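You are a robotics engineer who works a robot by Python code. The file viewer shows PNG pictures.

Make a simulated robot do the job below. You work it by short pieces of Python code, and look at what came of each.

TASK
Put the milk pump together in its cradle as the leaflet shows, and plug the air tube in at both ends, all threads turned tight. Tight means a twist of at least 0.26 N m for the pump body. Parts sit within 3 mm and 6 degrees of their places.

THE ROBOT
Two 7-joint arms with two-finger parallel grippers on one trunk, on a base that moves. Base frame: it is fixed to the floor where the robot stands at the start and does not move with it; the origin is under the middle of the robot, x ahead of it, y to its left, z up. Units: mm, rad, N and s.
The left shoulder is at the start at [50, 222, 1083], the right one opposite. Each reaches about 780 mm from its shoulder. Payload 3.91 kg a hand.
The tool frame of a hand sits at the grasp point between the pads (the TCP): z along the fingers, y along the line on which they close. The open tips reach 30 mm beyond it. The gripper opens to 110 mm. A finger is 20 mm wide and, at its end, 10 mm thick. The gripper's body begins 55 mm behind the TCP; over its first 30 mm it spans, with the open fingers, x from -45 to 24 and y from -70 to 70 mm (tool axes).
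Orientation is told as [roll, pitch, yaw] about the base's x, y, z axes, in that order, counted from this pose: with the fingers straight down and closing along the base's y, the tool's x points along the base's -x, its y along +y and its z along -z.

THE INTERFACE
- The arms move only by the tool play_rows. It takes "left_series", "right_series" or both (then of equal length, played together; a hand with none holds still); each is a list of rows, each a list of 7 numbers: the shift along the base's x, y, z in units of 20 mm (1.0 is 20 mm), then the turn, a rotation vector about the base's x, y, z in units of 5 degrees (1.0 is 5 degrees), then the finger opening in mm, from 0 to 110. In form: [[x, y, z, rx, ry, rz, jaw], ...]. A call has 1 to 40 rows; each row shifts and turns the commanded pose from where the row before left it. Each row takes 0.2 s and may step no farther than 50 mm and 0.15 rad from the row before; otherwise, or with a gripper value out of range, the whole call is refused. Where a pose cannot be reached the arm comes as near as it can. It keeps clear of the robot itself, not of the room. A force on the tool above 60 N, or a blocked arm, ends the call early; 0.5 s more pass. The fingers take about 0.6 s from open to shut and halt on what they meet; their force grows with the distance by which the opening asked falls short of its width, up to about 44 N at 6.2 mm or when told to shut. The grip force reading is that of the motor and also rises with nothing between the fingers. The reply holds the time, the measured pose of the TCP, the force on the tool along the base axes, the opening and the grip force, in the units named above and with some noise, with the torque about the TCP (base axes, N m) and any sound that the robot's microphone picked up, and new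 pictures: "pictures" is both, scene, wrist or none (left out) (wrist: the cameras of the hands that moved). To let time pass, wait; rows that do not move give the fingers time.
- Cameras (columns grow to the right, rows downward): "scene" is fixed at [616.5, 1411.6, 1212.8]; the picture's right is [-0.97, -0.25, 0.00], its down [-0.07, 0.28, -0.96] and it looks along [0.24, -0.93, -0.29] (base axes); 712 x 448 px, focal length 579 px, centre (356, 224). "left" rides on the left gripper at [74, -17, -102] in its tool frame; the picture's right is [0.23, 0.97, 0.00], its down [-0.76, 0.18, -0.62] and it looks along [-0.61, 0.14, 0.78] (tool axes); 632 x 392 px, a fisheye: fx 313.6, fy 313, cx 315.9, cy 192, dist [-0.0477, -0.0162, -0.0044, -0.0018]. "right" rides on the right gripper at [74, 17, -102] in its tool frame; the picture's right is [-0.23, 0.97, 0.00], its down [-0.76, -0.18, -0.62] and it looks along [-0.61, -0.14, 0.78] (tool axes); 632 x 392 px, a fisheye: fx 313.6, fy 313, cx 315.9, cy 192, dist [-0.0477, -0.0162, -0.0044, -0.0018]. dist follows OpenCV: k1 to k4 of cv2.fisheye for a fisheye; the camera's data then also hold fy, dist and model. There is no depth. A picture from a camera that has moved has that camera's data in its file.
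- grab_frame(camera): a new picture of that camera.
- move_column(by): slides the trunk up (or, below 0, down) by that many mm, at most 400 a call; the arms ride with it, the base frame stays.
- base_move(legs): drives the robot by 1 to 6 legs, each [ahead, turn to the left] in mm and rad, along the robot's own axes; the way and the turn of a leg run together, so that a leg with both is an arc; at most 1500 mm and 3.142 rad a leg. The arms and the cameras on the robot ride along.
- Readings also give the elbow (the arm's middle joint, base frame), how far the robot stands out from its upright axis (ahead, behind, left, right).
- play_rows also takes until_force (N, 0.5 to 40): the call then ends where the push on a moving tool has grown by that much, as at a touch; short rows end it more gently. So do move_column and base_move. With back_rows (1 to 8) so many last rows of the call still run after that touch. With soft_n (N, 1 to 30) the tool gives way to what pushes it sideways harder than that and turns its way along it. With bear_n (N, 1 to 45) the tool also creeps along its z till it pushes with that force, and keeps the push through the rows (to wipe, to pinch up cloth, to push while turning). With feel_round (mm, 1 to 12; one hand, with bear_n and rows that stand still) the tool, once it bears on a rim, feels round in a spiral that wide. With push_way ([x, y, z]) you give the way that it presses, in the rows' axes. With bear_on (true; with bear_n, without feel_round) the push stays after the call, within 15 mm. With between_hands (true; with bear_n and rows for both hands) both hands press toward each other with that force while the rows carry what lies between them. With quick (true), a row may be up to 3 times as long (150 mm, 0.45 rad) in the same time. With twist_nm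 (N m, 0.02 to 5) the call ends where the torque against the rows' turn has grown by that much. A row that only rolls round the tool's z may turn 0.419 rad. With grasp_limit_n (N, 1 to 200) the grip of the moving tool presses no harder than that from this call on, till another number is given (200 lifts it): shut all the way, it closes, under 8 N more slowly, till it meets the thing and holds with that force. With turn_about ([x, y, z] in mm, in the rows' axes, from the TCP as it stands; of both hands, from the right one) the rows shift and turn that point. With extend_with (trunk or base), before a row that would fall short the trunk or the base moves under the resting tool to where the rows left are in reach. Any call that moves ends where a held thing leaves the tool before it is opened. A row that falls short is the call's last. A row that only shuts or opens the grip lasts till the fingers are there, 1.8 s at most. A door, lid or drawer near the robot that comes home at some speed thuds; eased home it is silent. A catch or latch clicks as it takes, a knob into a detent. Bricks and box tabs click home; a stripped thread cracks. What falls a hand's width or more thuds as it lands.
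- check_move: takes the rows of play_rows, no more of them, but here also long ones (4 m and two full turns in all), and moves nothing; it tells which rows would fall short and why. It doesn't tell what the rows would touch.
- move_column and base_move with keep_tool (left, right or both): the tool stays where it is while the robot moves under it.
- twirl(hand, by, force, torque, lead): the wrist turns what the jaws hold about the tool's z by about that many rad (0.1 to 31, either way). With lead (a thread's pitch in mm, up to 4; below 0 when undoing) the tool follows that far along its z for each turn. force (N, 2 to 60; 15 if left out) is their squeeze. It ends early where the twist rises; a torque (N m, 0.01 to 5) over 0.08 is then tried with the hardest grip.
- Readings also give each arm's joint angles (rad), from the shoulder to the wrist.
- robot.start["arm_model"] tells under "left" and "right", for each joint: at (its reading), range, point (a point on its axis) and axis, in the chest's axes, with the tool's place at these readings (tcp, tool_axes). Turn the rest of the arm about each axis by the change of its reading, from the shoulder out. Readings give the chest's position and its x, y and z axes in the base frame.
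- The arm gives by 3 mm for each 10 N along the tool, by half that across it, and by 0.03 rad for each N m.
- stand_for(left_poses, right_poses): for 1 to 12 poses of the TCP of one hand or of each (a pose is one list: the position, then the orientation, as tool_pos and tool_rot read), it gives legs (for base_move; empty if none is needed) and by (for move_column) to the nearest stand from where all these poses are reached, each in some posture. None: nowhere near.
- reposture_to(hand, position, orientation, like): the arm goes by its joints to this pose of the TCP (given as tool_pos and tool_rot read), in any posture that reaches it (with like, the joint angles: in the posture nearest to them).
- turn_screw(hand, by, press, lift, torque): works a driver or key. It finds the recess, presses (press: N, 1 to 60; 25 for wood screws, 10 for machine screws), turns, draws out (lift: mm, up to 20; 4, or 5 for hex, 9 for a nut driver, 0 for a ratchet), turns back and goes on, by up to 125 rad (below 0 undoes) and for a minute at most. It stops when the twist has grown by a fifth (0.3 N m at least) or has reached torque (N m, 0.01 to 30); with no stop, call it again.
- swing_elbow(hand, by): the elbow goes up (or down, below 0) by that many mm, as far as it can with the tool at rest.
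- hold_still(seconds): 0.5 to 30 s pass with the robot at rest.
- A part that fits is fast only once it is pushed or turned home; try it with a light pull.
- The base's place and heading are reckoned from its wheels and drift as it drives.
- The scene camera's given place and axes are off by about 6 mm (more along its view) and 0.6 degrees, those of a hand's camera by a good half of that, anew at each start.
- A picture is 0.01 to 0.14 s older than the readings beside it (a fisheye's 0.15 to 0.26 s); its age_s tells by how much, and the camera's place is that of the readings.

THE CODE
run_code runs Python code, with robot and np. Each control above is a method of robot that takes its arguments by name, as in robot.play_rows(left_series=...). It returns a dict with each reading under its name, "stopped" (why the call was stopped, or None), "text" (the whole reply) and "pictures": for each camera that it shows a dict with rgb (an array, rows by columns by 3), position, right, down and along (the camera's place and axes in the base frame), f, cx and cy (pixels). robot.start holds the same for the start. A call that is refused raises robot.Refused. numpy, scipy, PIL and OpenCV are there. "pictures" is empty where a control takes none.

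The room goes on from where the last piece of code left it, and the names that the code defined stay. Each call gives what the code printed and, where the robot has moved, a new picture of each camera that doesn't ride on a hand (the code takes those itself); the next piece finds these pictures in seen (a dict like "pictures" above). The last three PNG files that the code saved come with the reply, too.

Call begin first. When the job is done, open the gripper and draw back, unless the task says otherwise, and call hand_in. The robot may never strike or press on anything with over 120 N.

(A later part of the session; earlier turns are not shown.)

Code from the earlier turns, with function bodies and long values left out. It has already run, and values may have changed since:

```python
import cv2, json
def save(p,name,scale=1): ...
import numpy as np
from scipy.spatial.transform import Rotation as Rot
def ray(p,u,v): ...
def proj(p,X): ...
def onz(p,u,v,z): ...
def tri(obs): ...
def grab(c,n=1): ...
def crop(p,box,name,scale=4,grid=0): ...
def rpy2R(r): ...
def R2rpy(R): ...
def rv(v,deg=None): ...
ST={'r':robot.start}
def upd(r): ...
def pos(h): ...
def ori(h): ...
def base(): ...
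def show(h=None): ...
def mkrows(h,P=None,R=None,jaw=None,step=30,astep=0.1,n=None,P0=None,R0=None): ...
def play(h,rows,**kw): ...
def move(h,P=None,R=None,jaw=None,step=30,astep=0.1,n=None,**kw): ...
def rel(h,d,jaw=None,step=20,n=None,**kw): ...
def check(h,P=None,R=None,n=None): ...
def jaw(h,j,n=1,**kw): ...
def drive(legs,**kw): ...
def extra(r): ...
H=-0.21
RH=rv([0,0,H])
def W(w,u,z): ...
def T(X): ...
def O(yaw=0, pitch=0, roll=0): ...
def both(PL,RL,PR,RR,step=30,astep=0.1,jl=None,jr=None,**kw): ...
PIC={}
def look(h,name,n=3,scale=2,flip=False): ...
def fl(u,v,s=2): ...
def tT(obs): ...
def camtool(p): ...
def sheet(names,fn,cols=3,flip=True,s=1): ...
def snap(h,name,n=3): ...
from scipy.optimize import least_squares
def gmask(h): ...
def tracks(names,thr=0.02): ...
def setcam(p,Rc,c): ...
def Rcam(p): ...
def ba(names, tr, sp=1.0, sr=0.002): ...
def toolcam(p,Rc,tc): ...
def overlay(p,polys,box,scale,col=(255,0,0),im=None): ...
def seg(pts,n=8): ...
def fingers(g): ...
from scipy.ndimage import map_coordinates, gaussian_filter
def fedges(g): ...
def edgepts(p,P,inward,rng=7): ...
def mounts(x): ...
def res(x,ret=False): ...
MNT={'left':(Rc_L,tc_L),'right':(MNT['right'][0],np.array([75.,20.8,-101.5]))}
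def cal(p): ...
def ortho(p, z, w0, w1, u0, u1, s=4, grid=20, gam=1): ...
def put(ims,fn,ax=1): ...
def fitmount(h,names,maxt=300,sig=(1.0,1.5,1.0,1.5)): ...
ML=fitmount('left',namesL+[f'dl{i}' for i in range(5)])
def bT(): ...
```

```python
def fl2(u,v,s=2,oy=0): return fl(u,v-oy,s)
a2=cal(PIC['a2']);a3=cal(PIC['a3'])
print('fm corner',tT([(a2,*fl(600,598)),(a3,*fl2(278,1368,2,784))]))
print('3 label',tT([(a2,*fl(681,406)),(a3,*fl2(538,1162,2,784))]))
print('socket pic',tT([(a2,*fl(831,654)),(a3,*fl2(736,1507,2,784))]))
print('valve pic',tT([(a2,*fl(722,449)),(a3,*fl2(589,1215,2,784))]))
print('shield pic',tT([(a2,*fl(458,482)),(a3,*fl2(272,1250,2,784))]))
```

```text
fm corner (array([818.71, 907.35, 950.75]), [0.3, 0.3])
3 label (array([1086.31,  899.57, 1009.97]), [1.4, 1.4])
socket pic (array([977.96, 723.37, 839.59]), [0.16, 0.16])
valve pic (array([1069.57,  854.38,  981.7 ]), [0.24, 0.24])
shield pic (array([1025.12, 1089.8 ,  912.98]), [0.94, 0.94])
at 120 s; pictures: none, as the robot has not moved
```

```python
for nm,P,o in [('a4',(925,790,1010),(0,55)),('a5',(925,960,1040),(0,58))]:
    r=check('left',W(*P),O(*o))
    if 'every row' in r['text']:
        move('left',W(*P),O(*o)); snap('left',nm,6)
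show('left')
move('left',W(640,950,1100),O(0,30))
def leaf(p,u0,u1,s0,s1,s=4):
    A=np.array([978,723,839.6]);B=np.array([1086.3,899.6,1010]);C=np.array([1025,1090,913])
    n=np.cross(B-A,C-A);n/=np.linalg.norm(n);eu=np.cross([0,0,1],n);eu/=np.linalg.norm(eu);eu*=np.sign(eu[1]);es=np.cross(n,eu);es*=np.sign(es[2])
    uu=u1-np.arange(int((u1-u0)*s))/s;ss=s1-np.arange(int((s1-s0)*s))/s
    U,S=np.meshgrid(uu,ss);P=(A+(U[...,None]-723)*eu+S[...,None]*es).reshape(-1,3)@RH.T
    uv=proj(p,P).reshape(len(ss),len(uu),2).astype(np.float32)
    im=cv2.remap(p['rgb'],uv[...,0],uv[...,1],cv2.INTER_LANCZOS4).astype(float)
    im=im+1.0*(im-cv2.GaussianBlur(im,(0,0),s*0.9))
    return np.clip(im*1.25,0,255).astype(np.uint8)
put(leaf(cal(PIC['a4']),670,990,-60,230,4),'a.png')
put(leaf(cal(PIC['a5']),850,1150,-60,230,4),'b.png')
```

```text
every row is in reach
every row is in reach
left pos [1105.7, 744.3, 1039.6] rot [-0.005, -1.009, -0.203] F [-0.1, 1.1, 0.9] T [0.0, 0.02, 0.0] gap 110.1 gf 0.0 q [1.77, 0.337, -1.765, 0.963, -2.094, 0.82, -2.203] elb [739.9, 975.9, 1134.9]
  stopped: None | base [349.8, 759.3, -0.231] chest z 1081.9 out [773.0, 293.0, 370.0, 502.0] t 126.2
at 129 s; pictures: scene, a.png, b.png
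```

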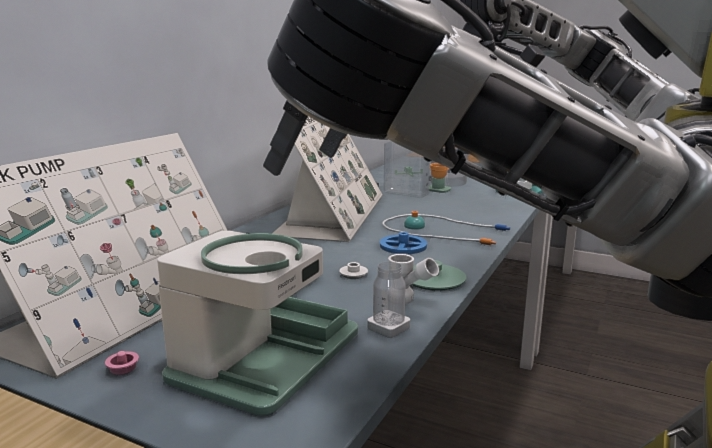

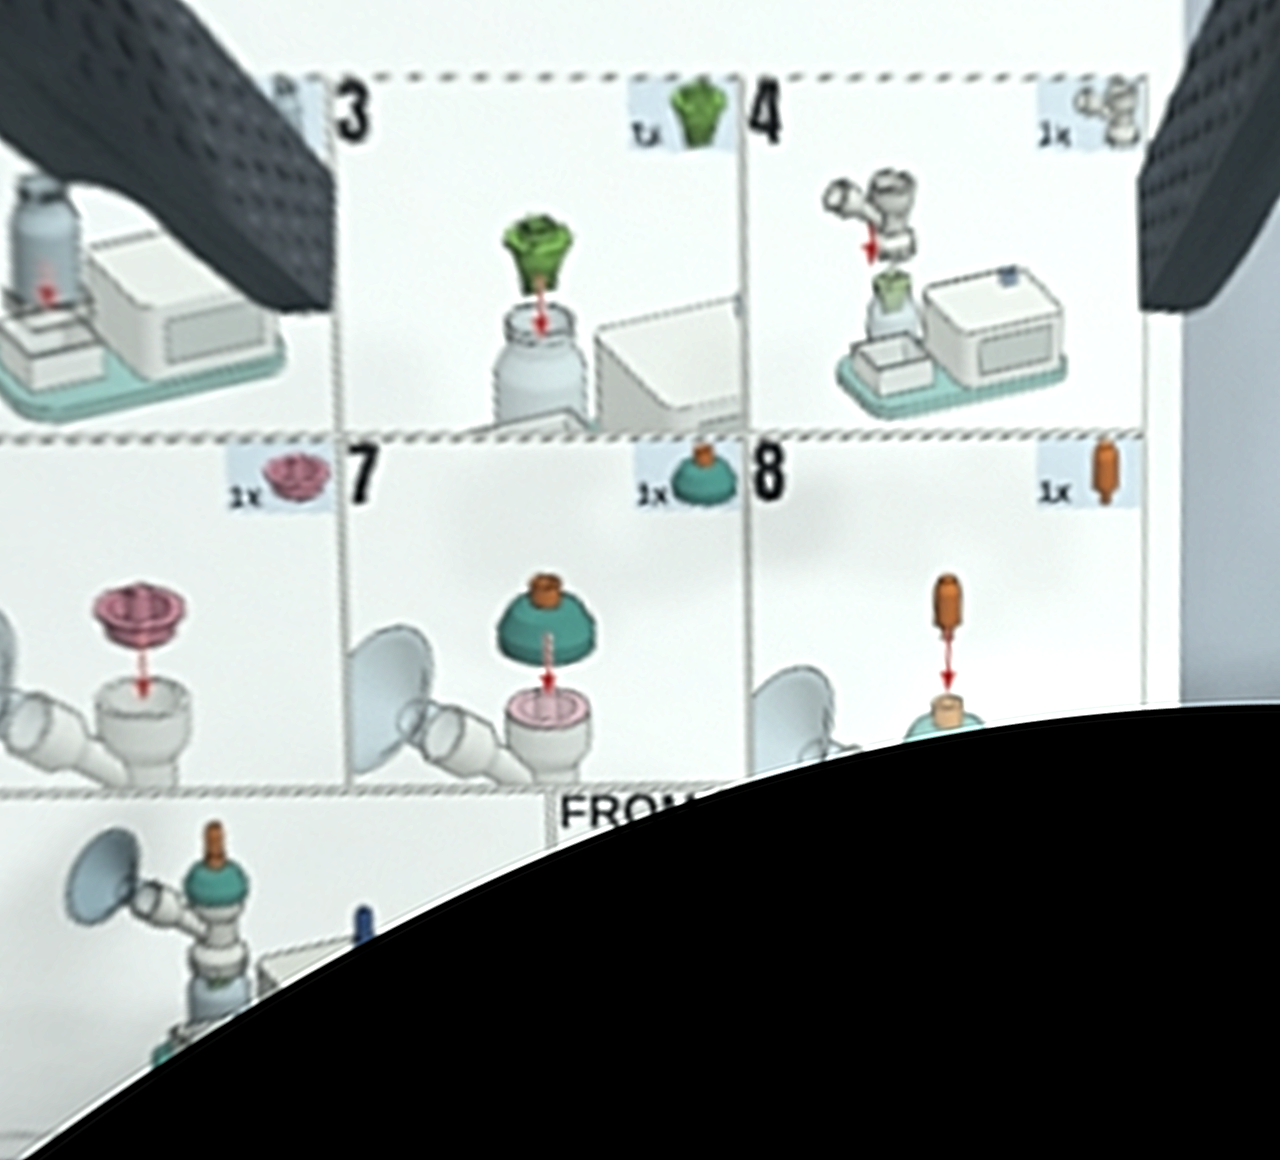

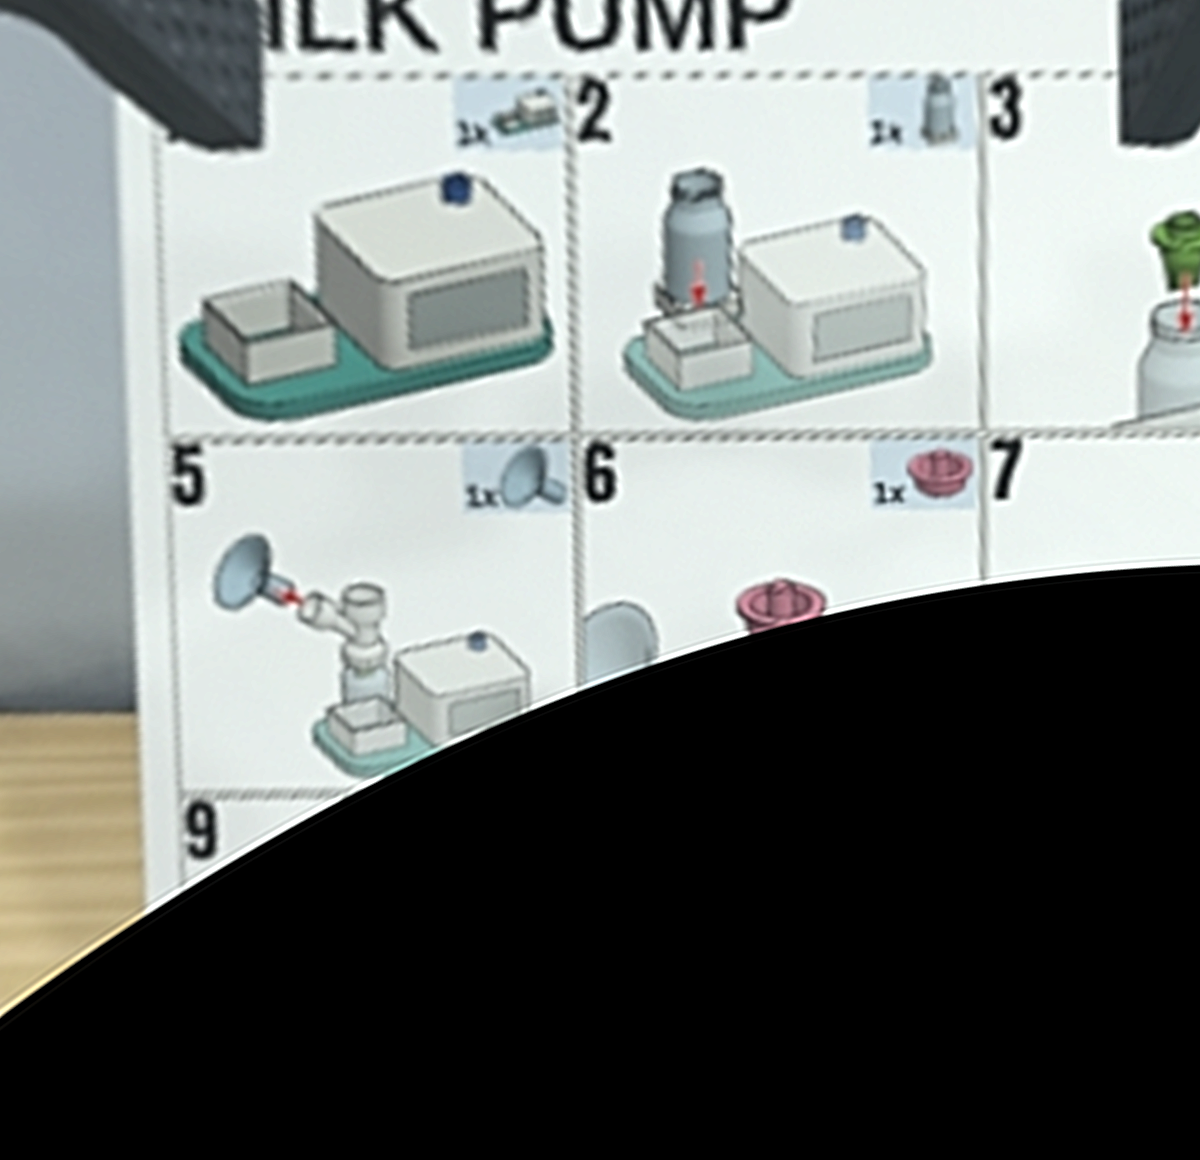

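```python
move('left',W(560,1080,1100),O(0,10))
move('right',W(700,680,1060),O(0,30))
check('right',W(840,730,990),O(10,60))
move('right',W(840,730,990),O(10,60))
for i,a in enumerate([10,-35,-80,-125,-170]):
    r=check('right',W(840,730,990),O(a,60))
    if 'every row' not in r['text']: break
    move('right',None,O(a,60),astep=0.14)
    p=snap('right',f'dr{i}'); print(T(pos('right')),ST['r']['right_joint angles'],camtool(p)[0])
move('right',None,O(-80,60),astep=0.14);move('right',None,O(-10,60),astep=0.14)
for i,(P,o) in enumerate([((800,740,980),(-30,15,0)),((780,620,1000),(0,40,30)),((760,740,1050),(-20,35,0))]):
    r=check('right',W(*P),O(*o))
    if 'every row' not in r['text']: continue
    move('right',W(*P),O(*o)); snap('right',f'dr{5+i}')
move('right',W(600,600,1040),O(0,0))
nR=[k for k in PIC if k.startswith('dr')]
sheet(nR,'a.png')
MR=fitmount('right',nR); print(MR[1],Rot.from_matrix(MR[0]).as_rotvec(degrees=True))
ims=[]
for g in [110,30]:
    p=toolcam(PIC[f'fr{g}'],*MR); p['rgb']=(255*(p['rgb']/255.)**0.6).astype(np.uint8)
    ims.append(overlay(p,fingers(p['gap']),(150,95,490,275),3))
put(ims,'b.png',0)
```

```text
every row is in reach
every row is in reach
[838.07 728.41 989.6 ] [1.735, 0.377, -1.808, 1.442, -2.436, 1.011, -1.901] [  74.29   16.83 -102.39]
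every row is in reach
[838.7  728.34 990.9 ] [1.616, 0.389, -1.621, 1.436, -2.515, 1.094, -1.223] [  73.58   17.57 -101.3 ]
every row is in reach
[838.88 727.97 991.4 ] [1.47, 0.382, -1.401, 1.435, -2.611, 1.168, -0.581] [  74.29   17.47 -102.41]
every row is in reach
[839.41 727.87 991.1 ] [1.318, 0.342, -1.178, 1.435, -2.73, 1.232, 0.065] [  73.41   17.99 -102.33]
every row is in reach
[839.53 727.8  991.  ] [1.316, 0.342, -1.176, 1.435, -2.73, 1.237, 0.848] [  72.13   16.92 -101.73]
every row is in reach
every row is in reach
every row is in reach
{'dr0': 237, 'dr1': 109, 'dr2': 87, 'dr3': 109, 'dr4': 198, 'dr5': 150, 'dr6': 191, 'dr7': 280}
mount [ 2.5   4.49 -0.81  1.42  5.92 -7.79] sd [0.59 0.35 1.09 0.73 0.95 1.47] px 0.09683919611061498 2
[[ 0.11  0.19  0.16  0.96 -2.02 -0.34  0.64  0.36 -0.04 -0.34 -0.45  0.49]
 [ 0.32  0.15  0.   -0.88  0.23 -0.23 -0.63  0.16 -0.28 -0.    0.92  0.34]
 [ 0.38  0.   -0.14 -0.2  -0.27  0.05  0.43 -0.38 -0.74 -1.12  0.9  -0.98]
 [ 0.28 -0.22  0.08 -2.08  0.14 -0.29  0.58  1.02 -0.61  1.88 -0.89  0.18]
 [-0.72 -0.04 -0.72  0.   -0.64  1.86 -0.07 -0.05  0.98  0.12 -0.75 -1.42]
 [-1.11 -0.01 -0.47  0.86  0.94  1.73  0.17 -0.59  1.1  -0.23  1.41 -0.46]
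 [-0.98  0.64  0.06  0.87  0.76 -0.16 -0.27  0.02  0.72  1.46  0.1  -0.21]
 [ 0.73  0.12 -0.19  0.48 -0.6   0.64  0.66 -0.15  1.17 -1.54 -1.19 -0.26]]
rms [0.67 0.26 0.32 0.99 0.9  0.95 0.48 0.46 0.8  1.09 0.91 0.68]
[  76.5    21.49 -102.81] [-27.46 -34.33  98.24]
at 158 s; pictures: scene, a.png, b.png
```

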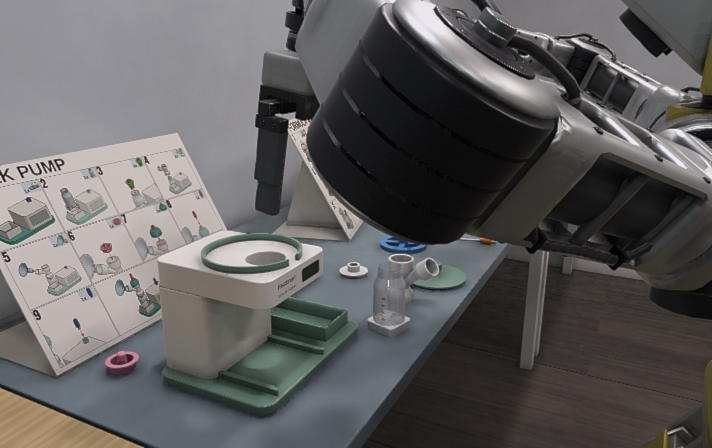

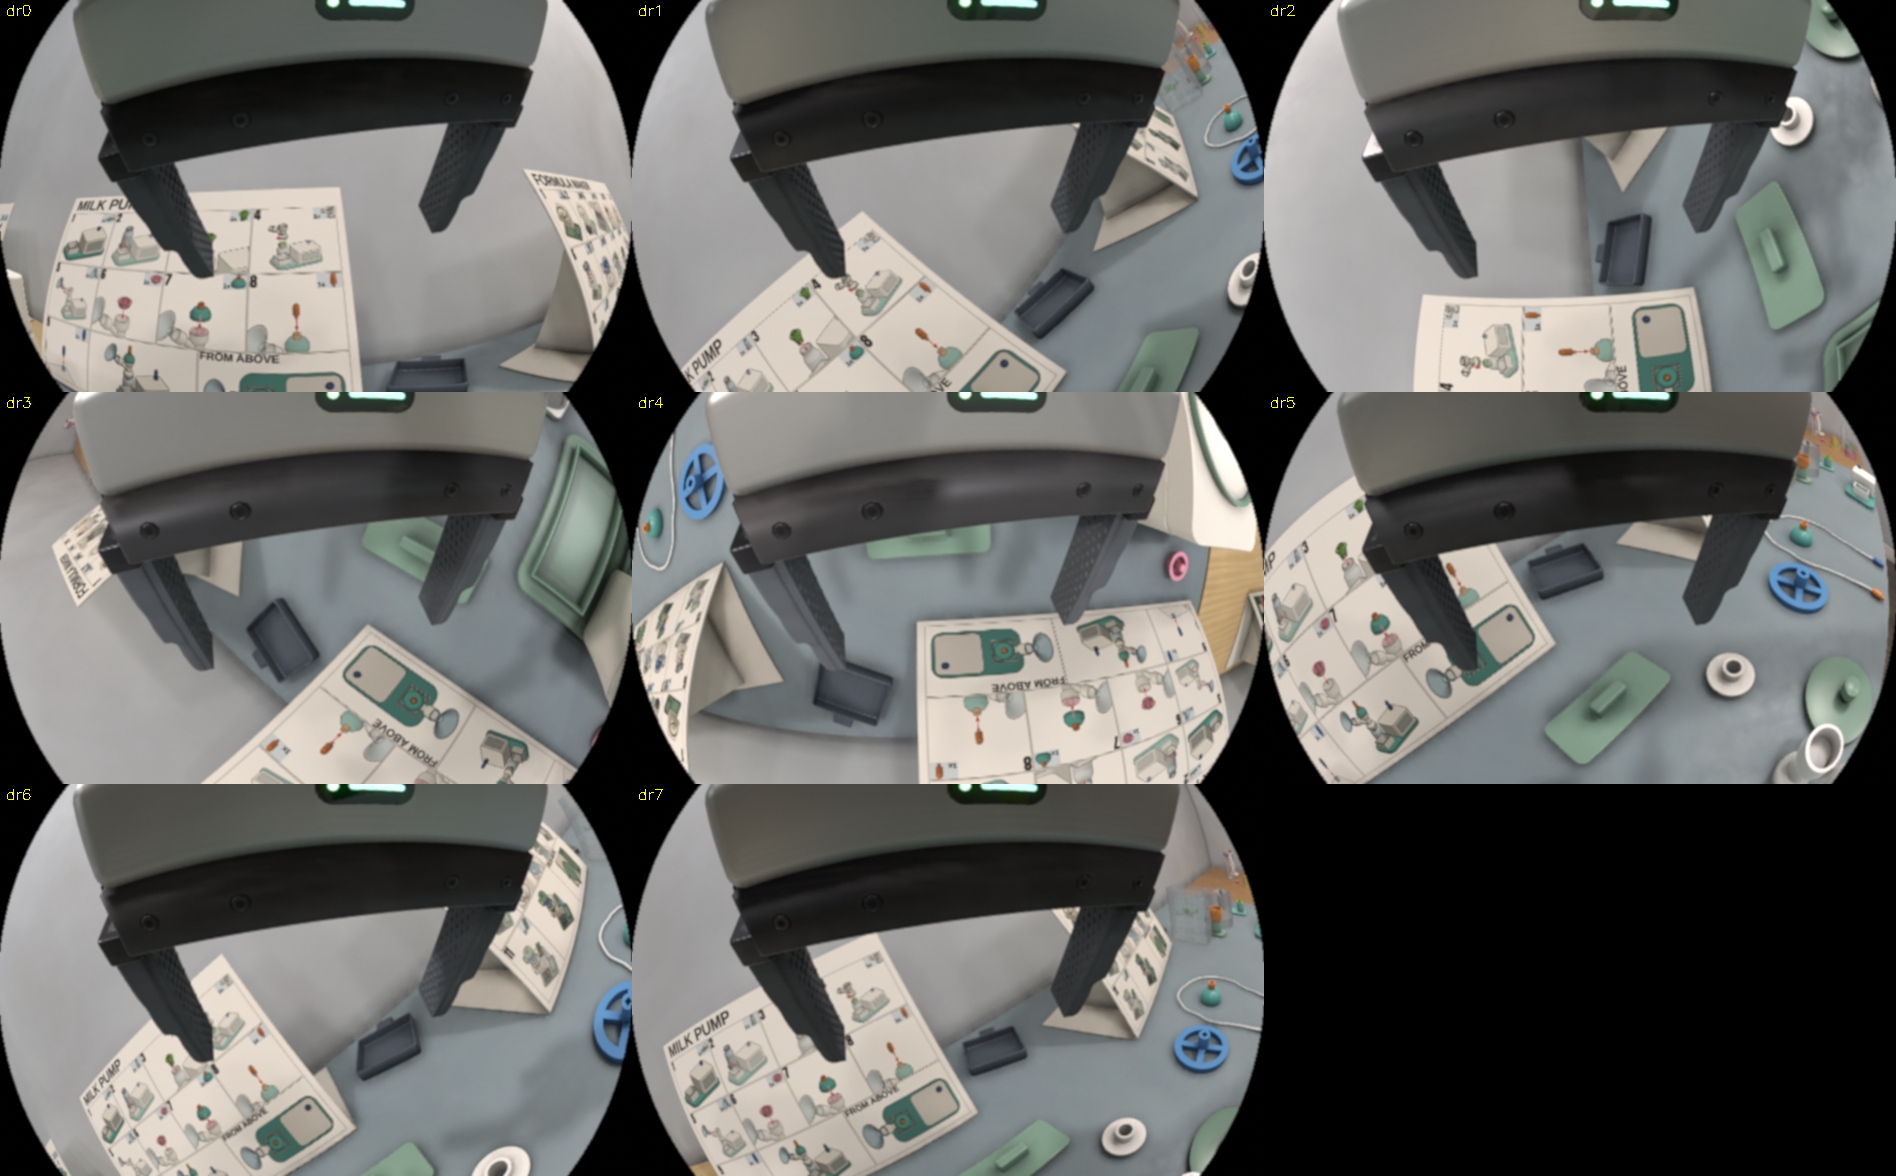

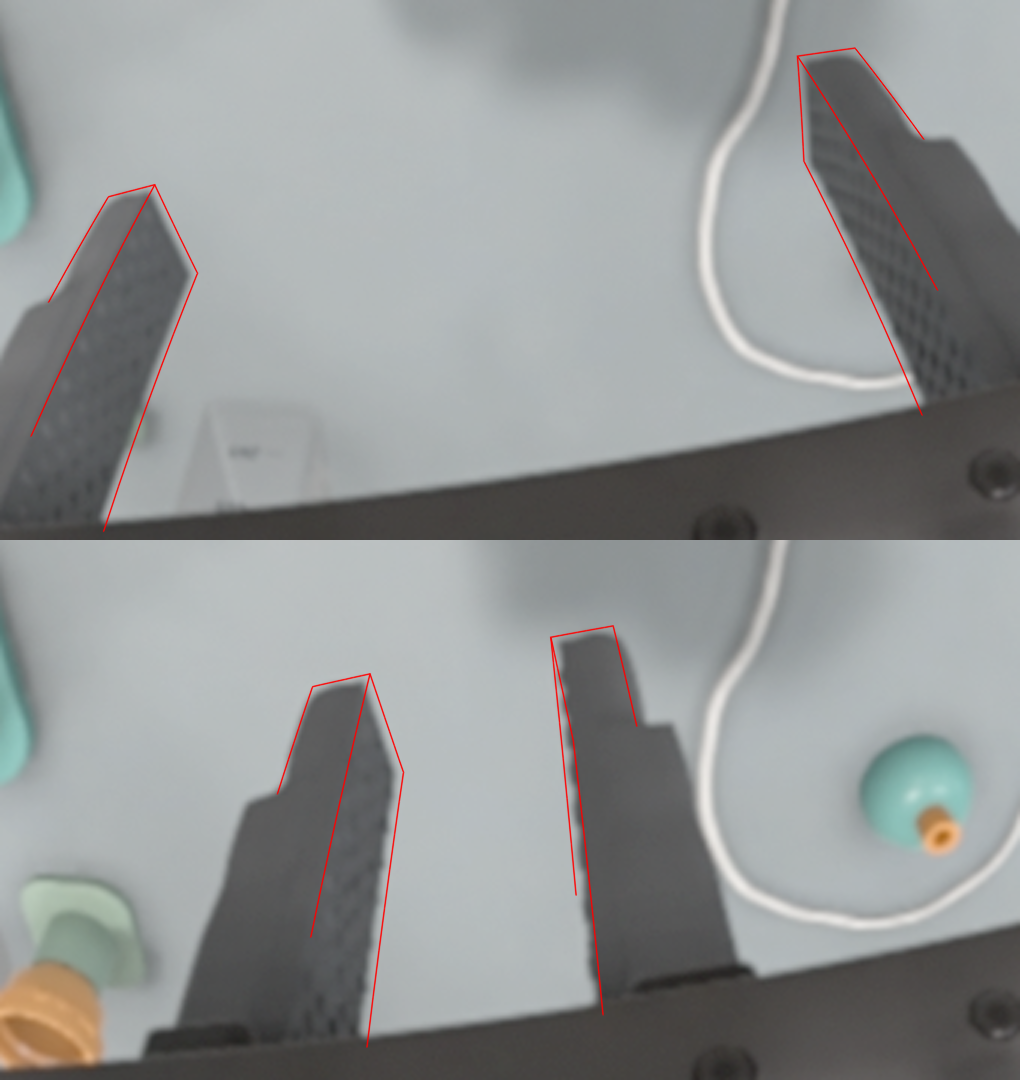

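```python
MNT['right']=(MR[0],np.array([76.4,21.4,-102.5]))
move('right',W(520,450,1050),O(0,0))
move('left',W(560,800,1040),O(0,0))
for nm,P,o in [('b0',(590,720,965),(0,5)),('b1',(620,690,965),(70,0)),('b2',(500,715,880),(0,40))]:
    if nm=='b2': move('left',W(490,715,980),O(0,20))
    r=check('left',W(*P),O(*o))
    if 'every row' in r['text']:
        move('left',W(*P),O(*o)); snap('left',nm,4)
def raw(name,box,scale=4,grid=20,polys=None,gam=1,col=(255,0,0)):
    p=cal(PIC[name]) if isinstance(name,str) else name
    if gam!=1: p=dict(p);p['rgb']=(255*(p['rgb']/255.)**gam).astype(np.uint8)
    x0,y0,x1,y1=box
    im=overlay(p,polys or [],box,scale,col)
    if grid:
        for x in range((x0//grid+1)*grid,x1,grid):
            X=int((x-x0+.5)*scale); cv2.line(im,(X,0),(X,8),(255,255,0),1); cv2.putText(im,str(x),(X-10,20),0,0.4,(255,255,0),1)
        for y in range((y0//grid+1)*grid,y1,grid):
            Y=int((y-y0+.5)*scale); cv2.line(im,(0,Y),(8,Y),(255,255,0),1); cv2.putText(im,str(y),(10,Y+4),0,0.4,(255,255,0),1)
    return im
for k,f in zip(['b0','b1','b2'],'abc'): put(raw(k,(130,0,500,270),3),f+'.png')
```

```text
every row is in reach
every row is in reach
every row is in reach
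at 173 s; pictures: scene, a.png, b.png, c.png
```

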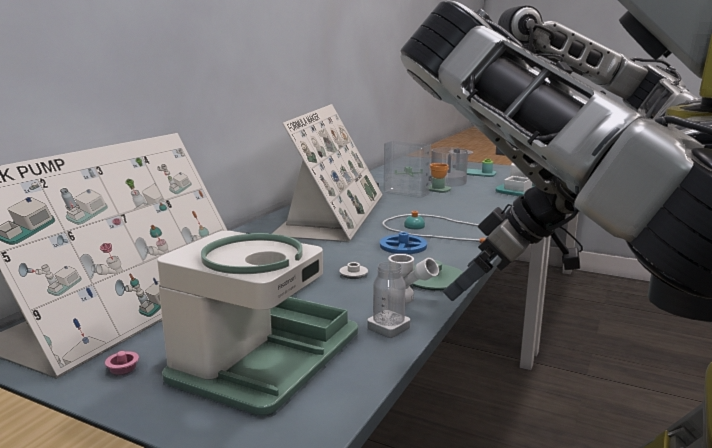

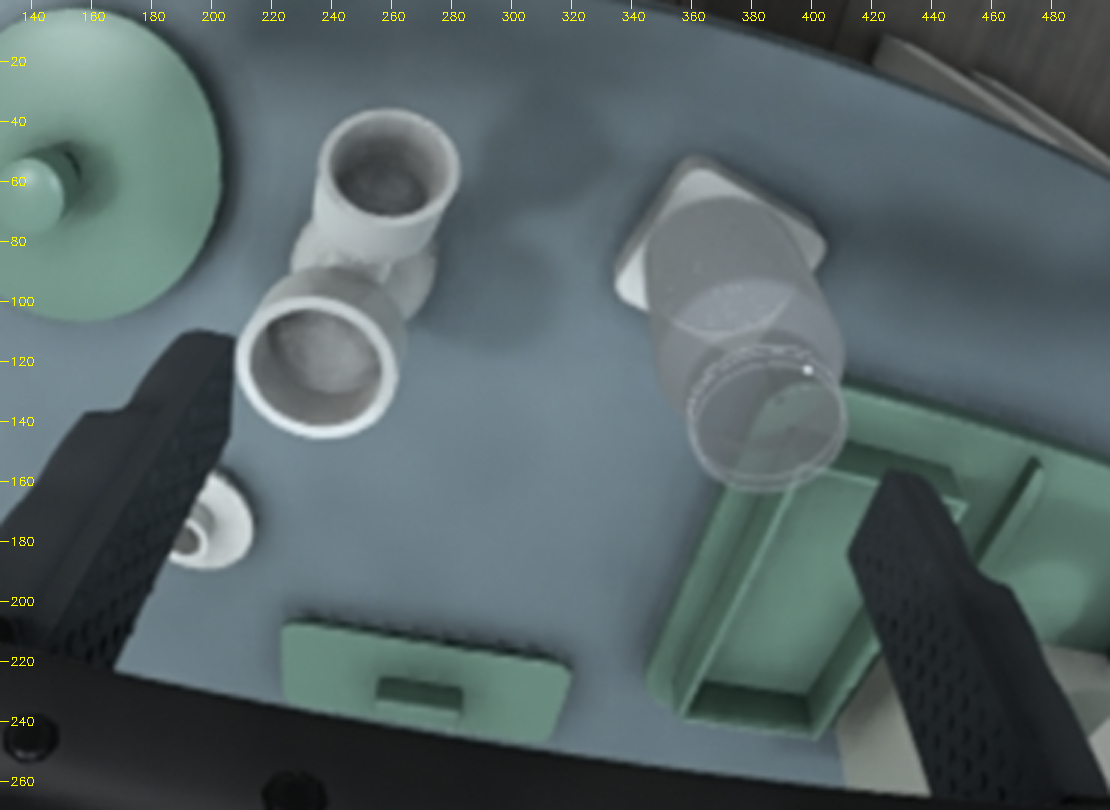

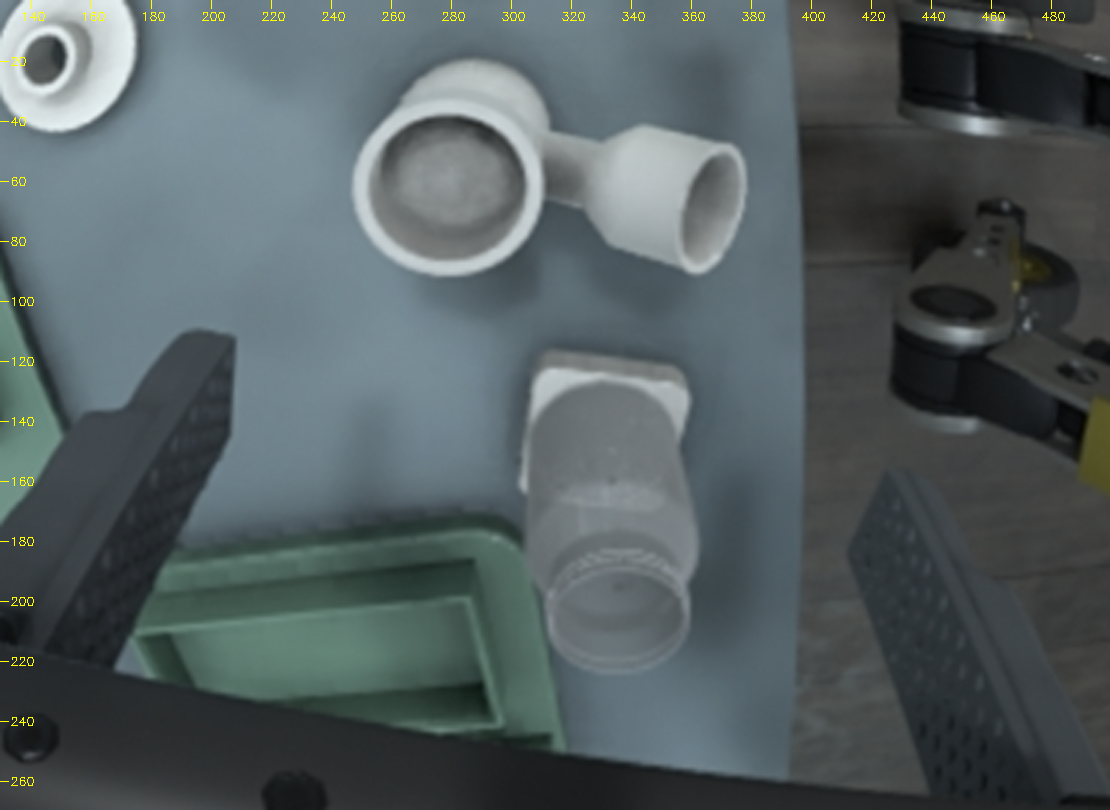

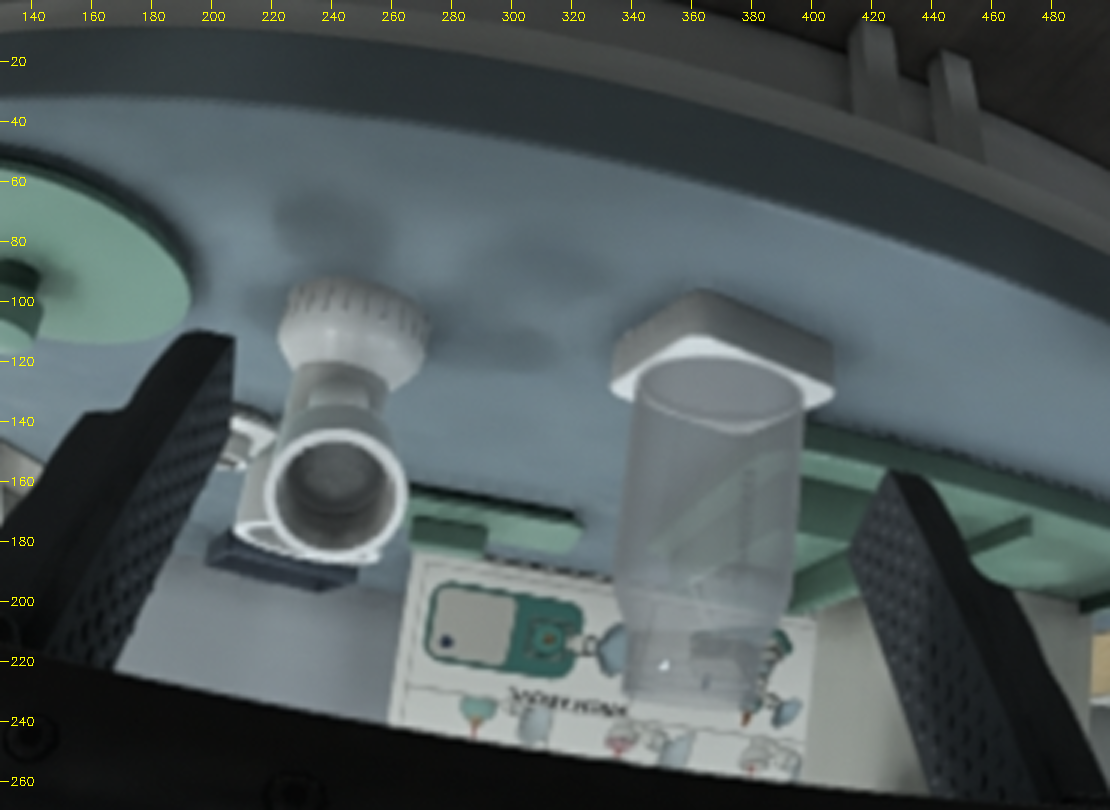

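```python
def unit(v): v=np.array(v,float);return v/np.linalg.norm(v)
def circ(c,n,r,N=48,a0=0,a1=360):
    n=unit(n);a=np.cross(n,[0,1,0]) if abs(n[1])<0.9 else np.cross(n,[1,0,0]);a=unit(a);b=np.cross(n,a)
    t=np.radians(np.linspace(a0,a1,N+1))[:,None]
    return np.array(c)+r*(np.cos(t)*a+np.sin(t)*b)
def gray(p,ch=None):
    x=(p['rgb']/255.)**1.5
    return gaussian_filter(x.mean(2) if ch is None else x@np.array(ch,float),0.5)
def fitcurves(views,model,x0,pol,rng=(4,3,2,1.5),ch=None,prior=None,verbose=True,thr=0.25):
    # model(x)-> list of world polylines ; pol per curve: +1 brighter outward(right-hand normal by centroid), -1 darker, 0 any
    x=np.array(x0,float);G=[gray(p,ch) for p in views]
    for R_ in rng:
        D=[]
        for vi,(p,g) in enumerate(zip(views,G)):
            for ci,P in enumerate(model(x)):
                uv=proj(p,P);t=np.gradient(uv,axis=0);t/=np.linalg.norm(t,axis=1)[:,None]+1e-9;nn=np.stack([-t[:,1],t[:,0]],1)
                if ((uv-uv.mean(0))*nn).sum()<0: nn=-nn
                ss=np.arange(-R_,R_+.01,.1)
                v=map_coordinates(g,[uv[:,1,None]+ss*nn[:,1,None],uv[:,0,None]+ss*nn[:,0,None]],order=3,mode='nearest');d=np.gradient(v,axis=1)
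                d=abs(d) if pol[ci]==0 else d*pol[ci]
                k=d.argmax(1);m=d.max(1);ok=(k>0)&(k<len(ss)-1)&(m>thr*np.percentile(m,80))&(uv[:,1]>2)&(uv[:,1]<389)
                D.append((vi,ci,ok,uv+ss[k][:,None]*nn,nn))
        def res(x):
            C=model(x);r=[((proj(views[vi],C[ci])-e)*nn).sum(1)[ok] for vi,ci,ok,e,nn in D]
            if prior is not None: r.append((x-np.array(x0))/np.array(prior))
            return np.concatenate(r)
        s=least_squares(res,x,loss='cauchy',f_scale=0.5);x=s.x
    if verbose: print('fit',x,'med',np.median(abs(s.fun)).round(2),'n',len(s.fun))
    return x
def V(*names): return [cal(PIC[n]) for n in names]
b0,b1,b2=V('b0','b1','b2')
print('cup',tT([(b0,235.3,121.7),(b1,279,62)]))
print('port',tT([(b0,259.7,55),(b1,367,68.7),(b2,241.7,164.7)]))
print('neck',tT([(b0,385.3,141.3),(b1,335.7,205)]))
cup0=tT([(b0,235.3,121.7),(b1,279,62)])[0];port0=tT([(b0,259.7,55),(b1,367,68.7),(b2,241.7,164.7)])[0];neck0=tT([(b0,385.3,141.3),(b1,335.7,205)])[0]
UP=np.array([0,0,1.])
def ring(x): return [circ(W(*x[:3]),UP,r) for r in x[3:]]
def dirT(az,el): az,el=np.radians([az,el]);return W(np.cos(az)*np.cos(el),np.sin(az)*np.cos(el),np.sin(el))
def ringn(x): return [circ(W(*x[:3]),dirT(x[3],x[4]),r) for r in x[5:]]
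cup=fitcurves([b0,b1],ring,[*cup0,20,16.5],[-1,1])
port=fitcurves([b0,b1,b2],ringn,[*port0,np.degrees(np.arctan2(*(port0-cup0)[1::-1])),30,15.5,13],[-1,1])
neck=fitcurves([b0,b1],ring,[*neck0,17.5],[0])
pl=ring(cup)+ringn(port)+ring(neck)
put([raw(p,(190,10,430,250),3,polys=pl) for p in (b0,b1)],'a.png');put(raw(b2,(190,80,430,250),4,polys=pl),'b.png')
```

```text
cup (array([642.77, 663.43, 851.61]), [0.44, 0.44])
port (array([582.09, 675.73, 854.7 ]), [0.21, 1.43, 1.24])
neck (array([614.31, 773.27, 882.25]), [0.35, 0.35])
fit [642.73 663.11 853.65  22.23  18.52] med 0.22 n 192
fit [581.67 676.18 855.65 164.52  36.35  16.51  13.78] med 0.4 n 218
fit [614.03 773.62 883.84  19.19] med 0.35 n 85
at 173 s; pictures: a.png, b.png
```

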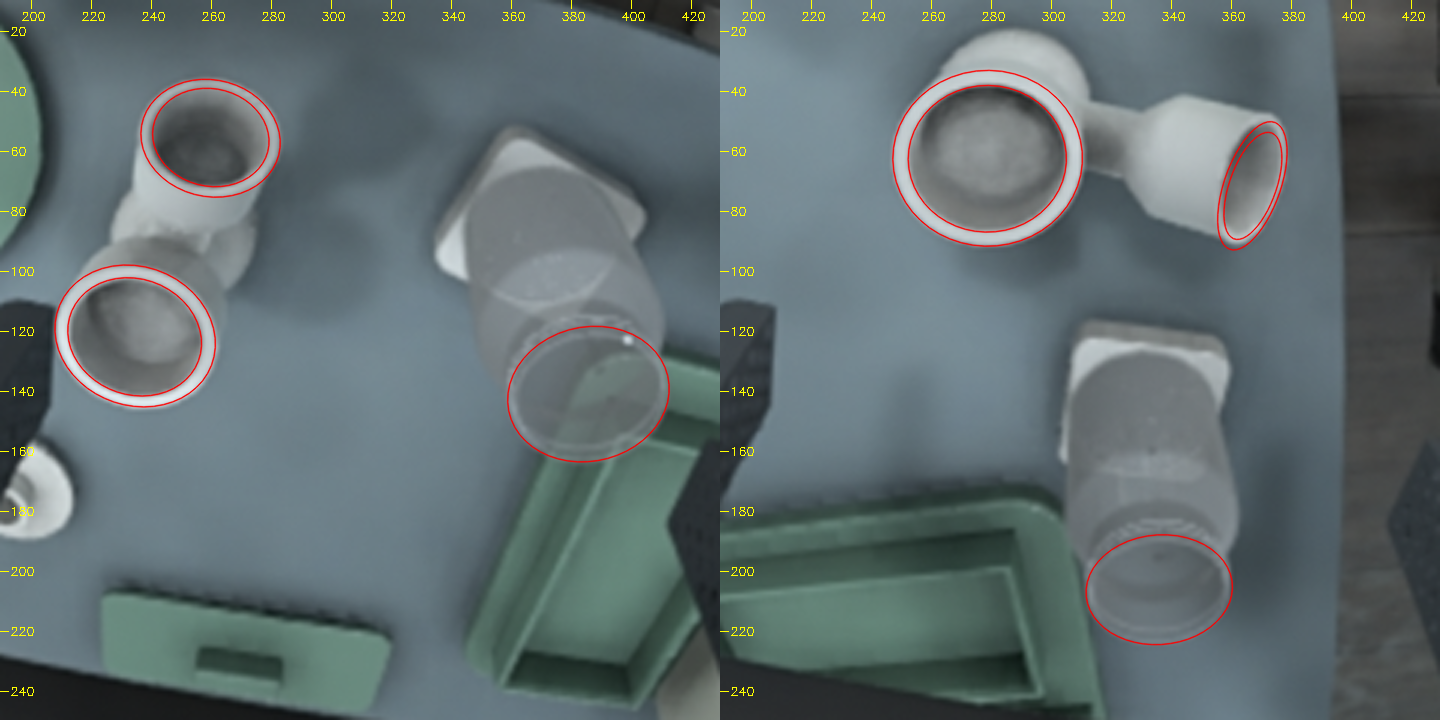

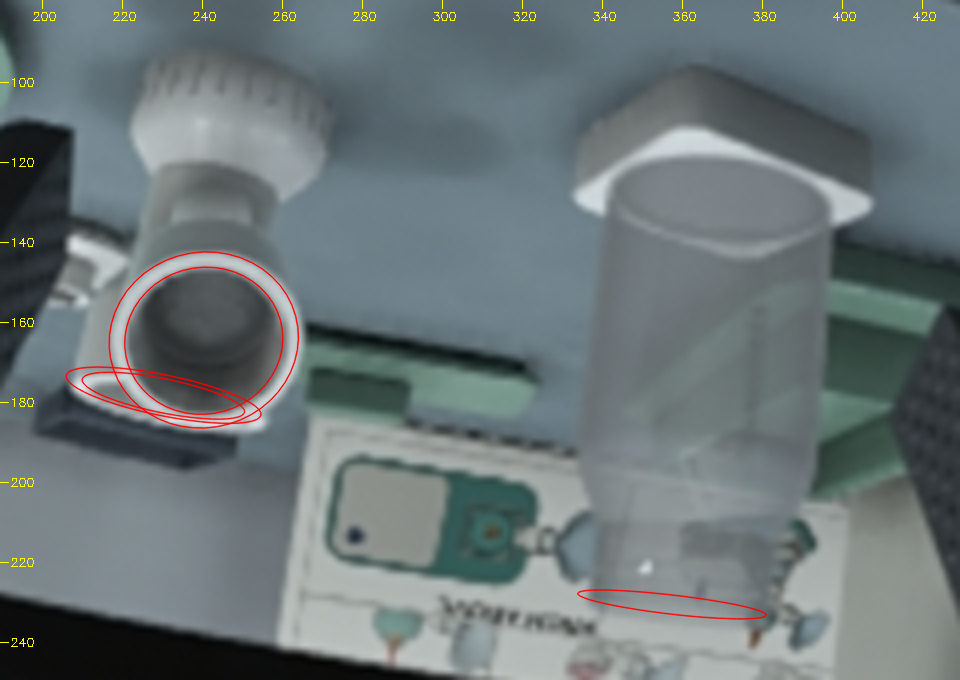

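```python
def sq(c,half,yaw,rc=0,N=8,h2=None):
    h2=half if h2 is None else h2
    pts=[]
    for k,(sx,sy) in enumerate([(1,1),(-1,1),(-1,-1),(1,-1)]):
        t=np.radians(np.linspace(90*k,90*k+90,5))
        pts+=list(np.stack([sx*(half-rc)+rc*np.cos(t),sy*(h2-rc)+rc*np.sin(t)],1))
    pts.append(pts[0]);out=[]
    for i,(a,b) in enumerate(zip(pts[:-1],pts[1:])):
        out+= list(np.linspace(a,b,N,endpoint=False)) if i%5==4 else [a]
    out=np.array(out+[out[0]]);P=np.c_[out,np.zeros(len(out))]@rv([0,0,np.radians(yaw)]).T+np.array(c)
    return P@RH.T
print('corner a',tT([(b0,362.5,55.5),(b1,358.5,128),(b2,362,111)]))
print('corner b',tT([(b0,404,82),(b2,407,130)]))
print('corner c',tT([(b0,335,96),(b1,310,123),(b2,333,128)]))
put([ortho(p,793,570,670,720,830,4,10) for p in (b0,b1,b2)],'a.png')
k2,k3=V('k2','k3')
put([ortho(p,815,590,680,-270,-170,5,10) for p in (k2,k3)],'b.png')
```

```text
corner a (array([584.61, 756.59, 792.95]), [0.63, 2.36, 1.86])
corner b (array([597.76, 803.09, 793.97]), [0.72, 0.72])
corner c (array([631.54, 744.43, 792.41]), [0.29, 0.93, 1.19])
at 173 s; pictures: a.png, b.png
```

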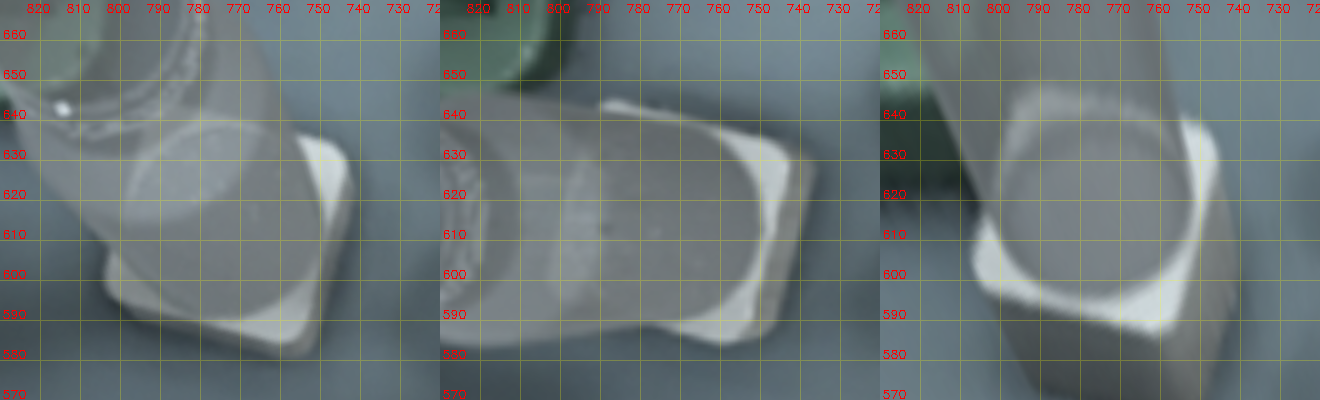

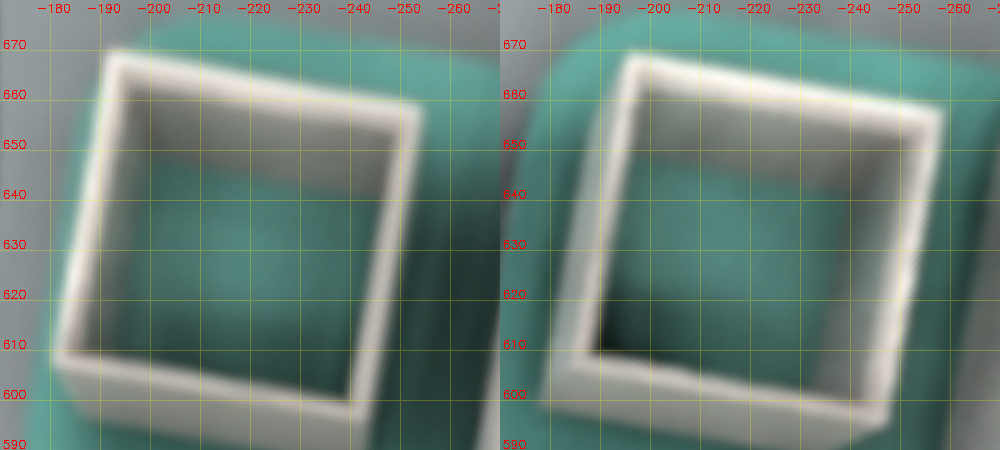

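```python
def footm(x):
    a=sq(x[:3],x[4],x[3],6)
    return [a]
def foot_edges(x):
    c=np.array(x[:3]);Rr=rv([0,0,np.radians(x[3])]);h=x[4];L=lambda a,b,dz=0:(np.linspace(a,b,8)@Rr.T+c+[0,0,dz])@RH.T
    return [L((-h,-20,0),(-h,20,0)),L((-20,-h,0),(20,-h,0)),L((-h,-20,0),(-h,20,0),-x[5]),L((-20,-h,0),(20,-h,0),-x[5])]
ft=fitcurves([b0,b1,b2],foot_edges,[614,773.7,794.5,-14.5,26,14],[0,0,0,0],rng=(2.5,2,1.5),prior=[1,1,3,5,2,3])
def pock(x): return [sq(x[:3],x[4],x[3],0.5),sq(x[:3],x[5],x[3],0.5)]
pk=fitcurves([k2,k3],pock,[630,-217,821,-11,30,26.5],[-1,1])
put([raw(p,(290,40,430,180),3,polys=foot_edges(ft)+[sq(ft[:3],ft[4],ft[3],6)]) for p in (b0,b1,b2)],'a.png')
put([raw(p,(220,50,420,180),4,polys=pock(pk)) for p in (k2,k3)],'b.png')
```

```text
fit [614.18 773.37 794.24 -14.45  25.89  14.86] med 0.29 n 81
fit [ 628.68 -217.99  823.55  -10.38   30.99   27.78] med 0.22 n 166
at 173 s; pictures: a.png, b.png
```

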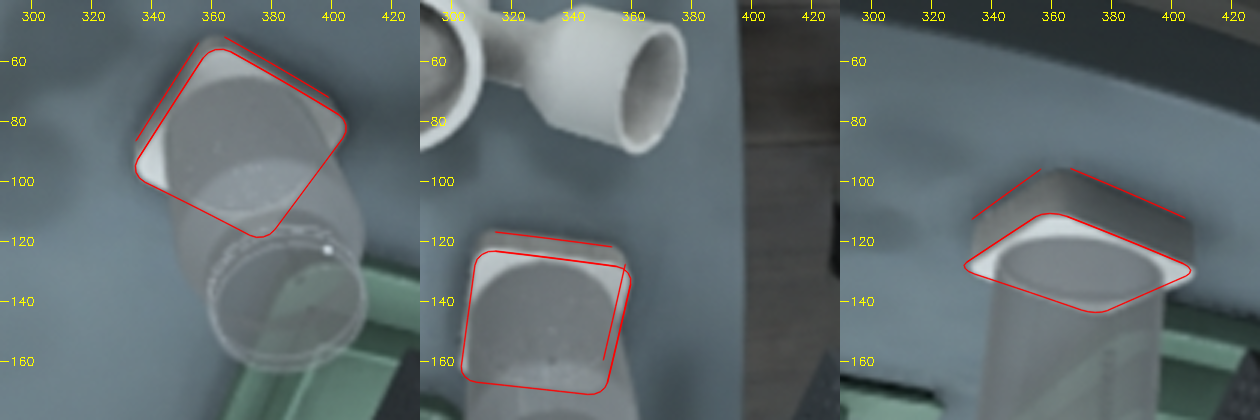

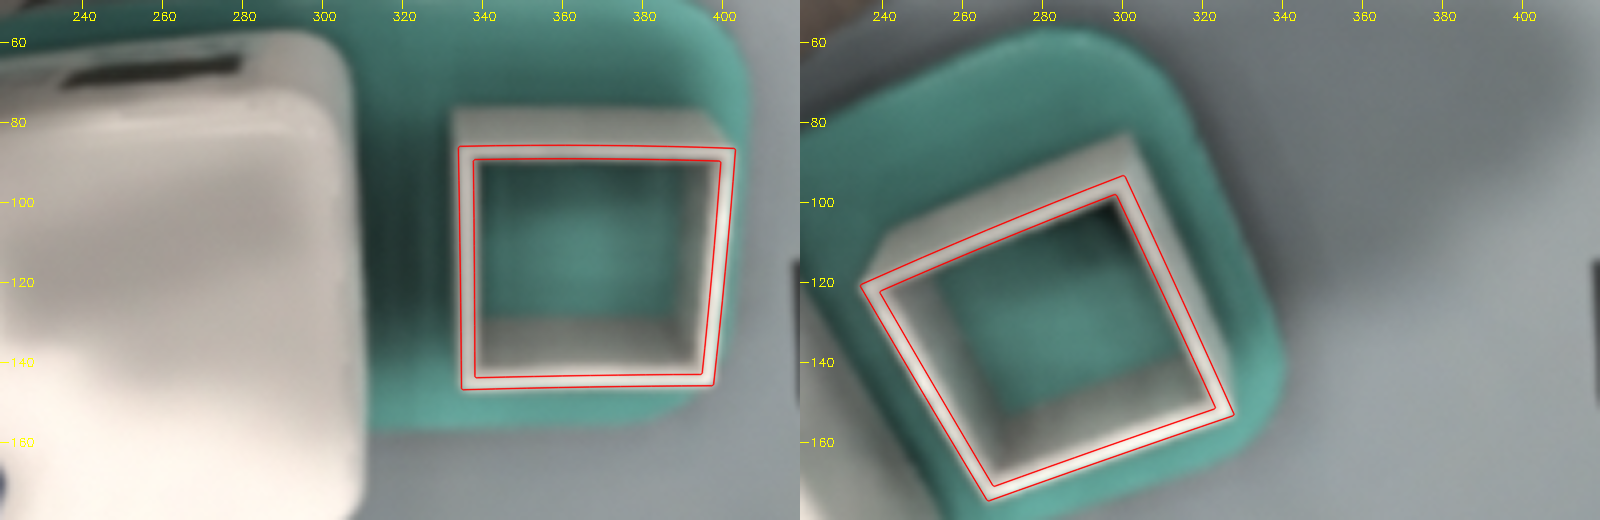

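```python
def prof(c,pr): return [circ(W(c[0],c[1],z),UP,r) for z,r in pr]
pl=prof(cup,[(780,23),(796,23),(808,14),(835,22.2),(854.5,22.2)])+prof(ft,[(795,24.5),(856,24.5),(868,18.5),(884.5,18.5)])
put(raw(b2,(190,80,430,250),5,polys=pl),'a.png')
put([raw(p,(190,10,430,250),3,polys=pl) for p in (b0,b1)],'b.png')
```

```text
at 173 s; pictures: a.png, b.png
```

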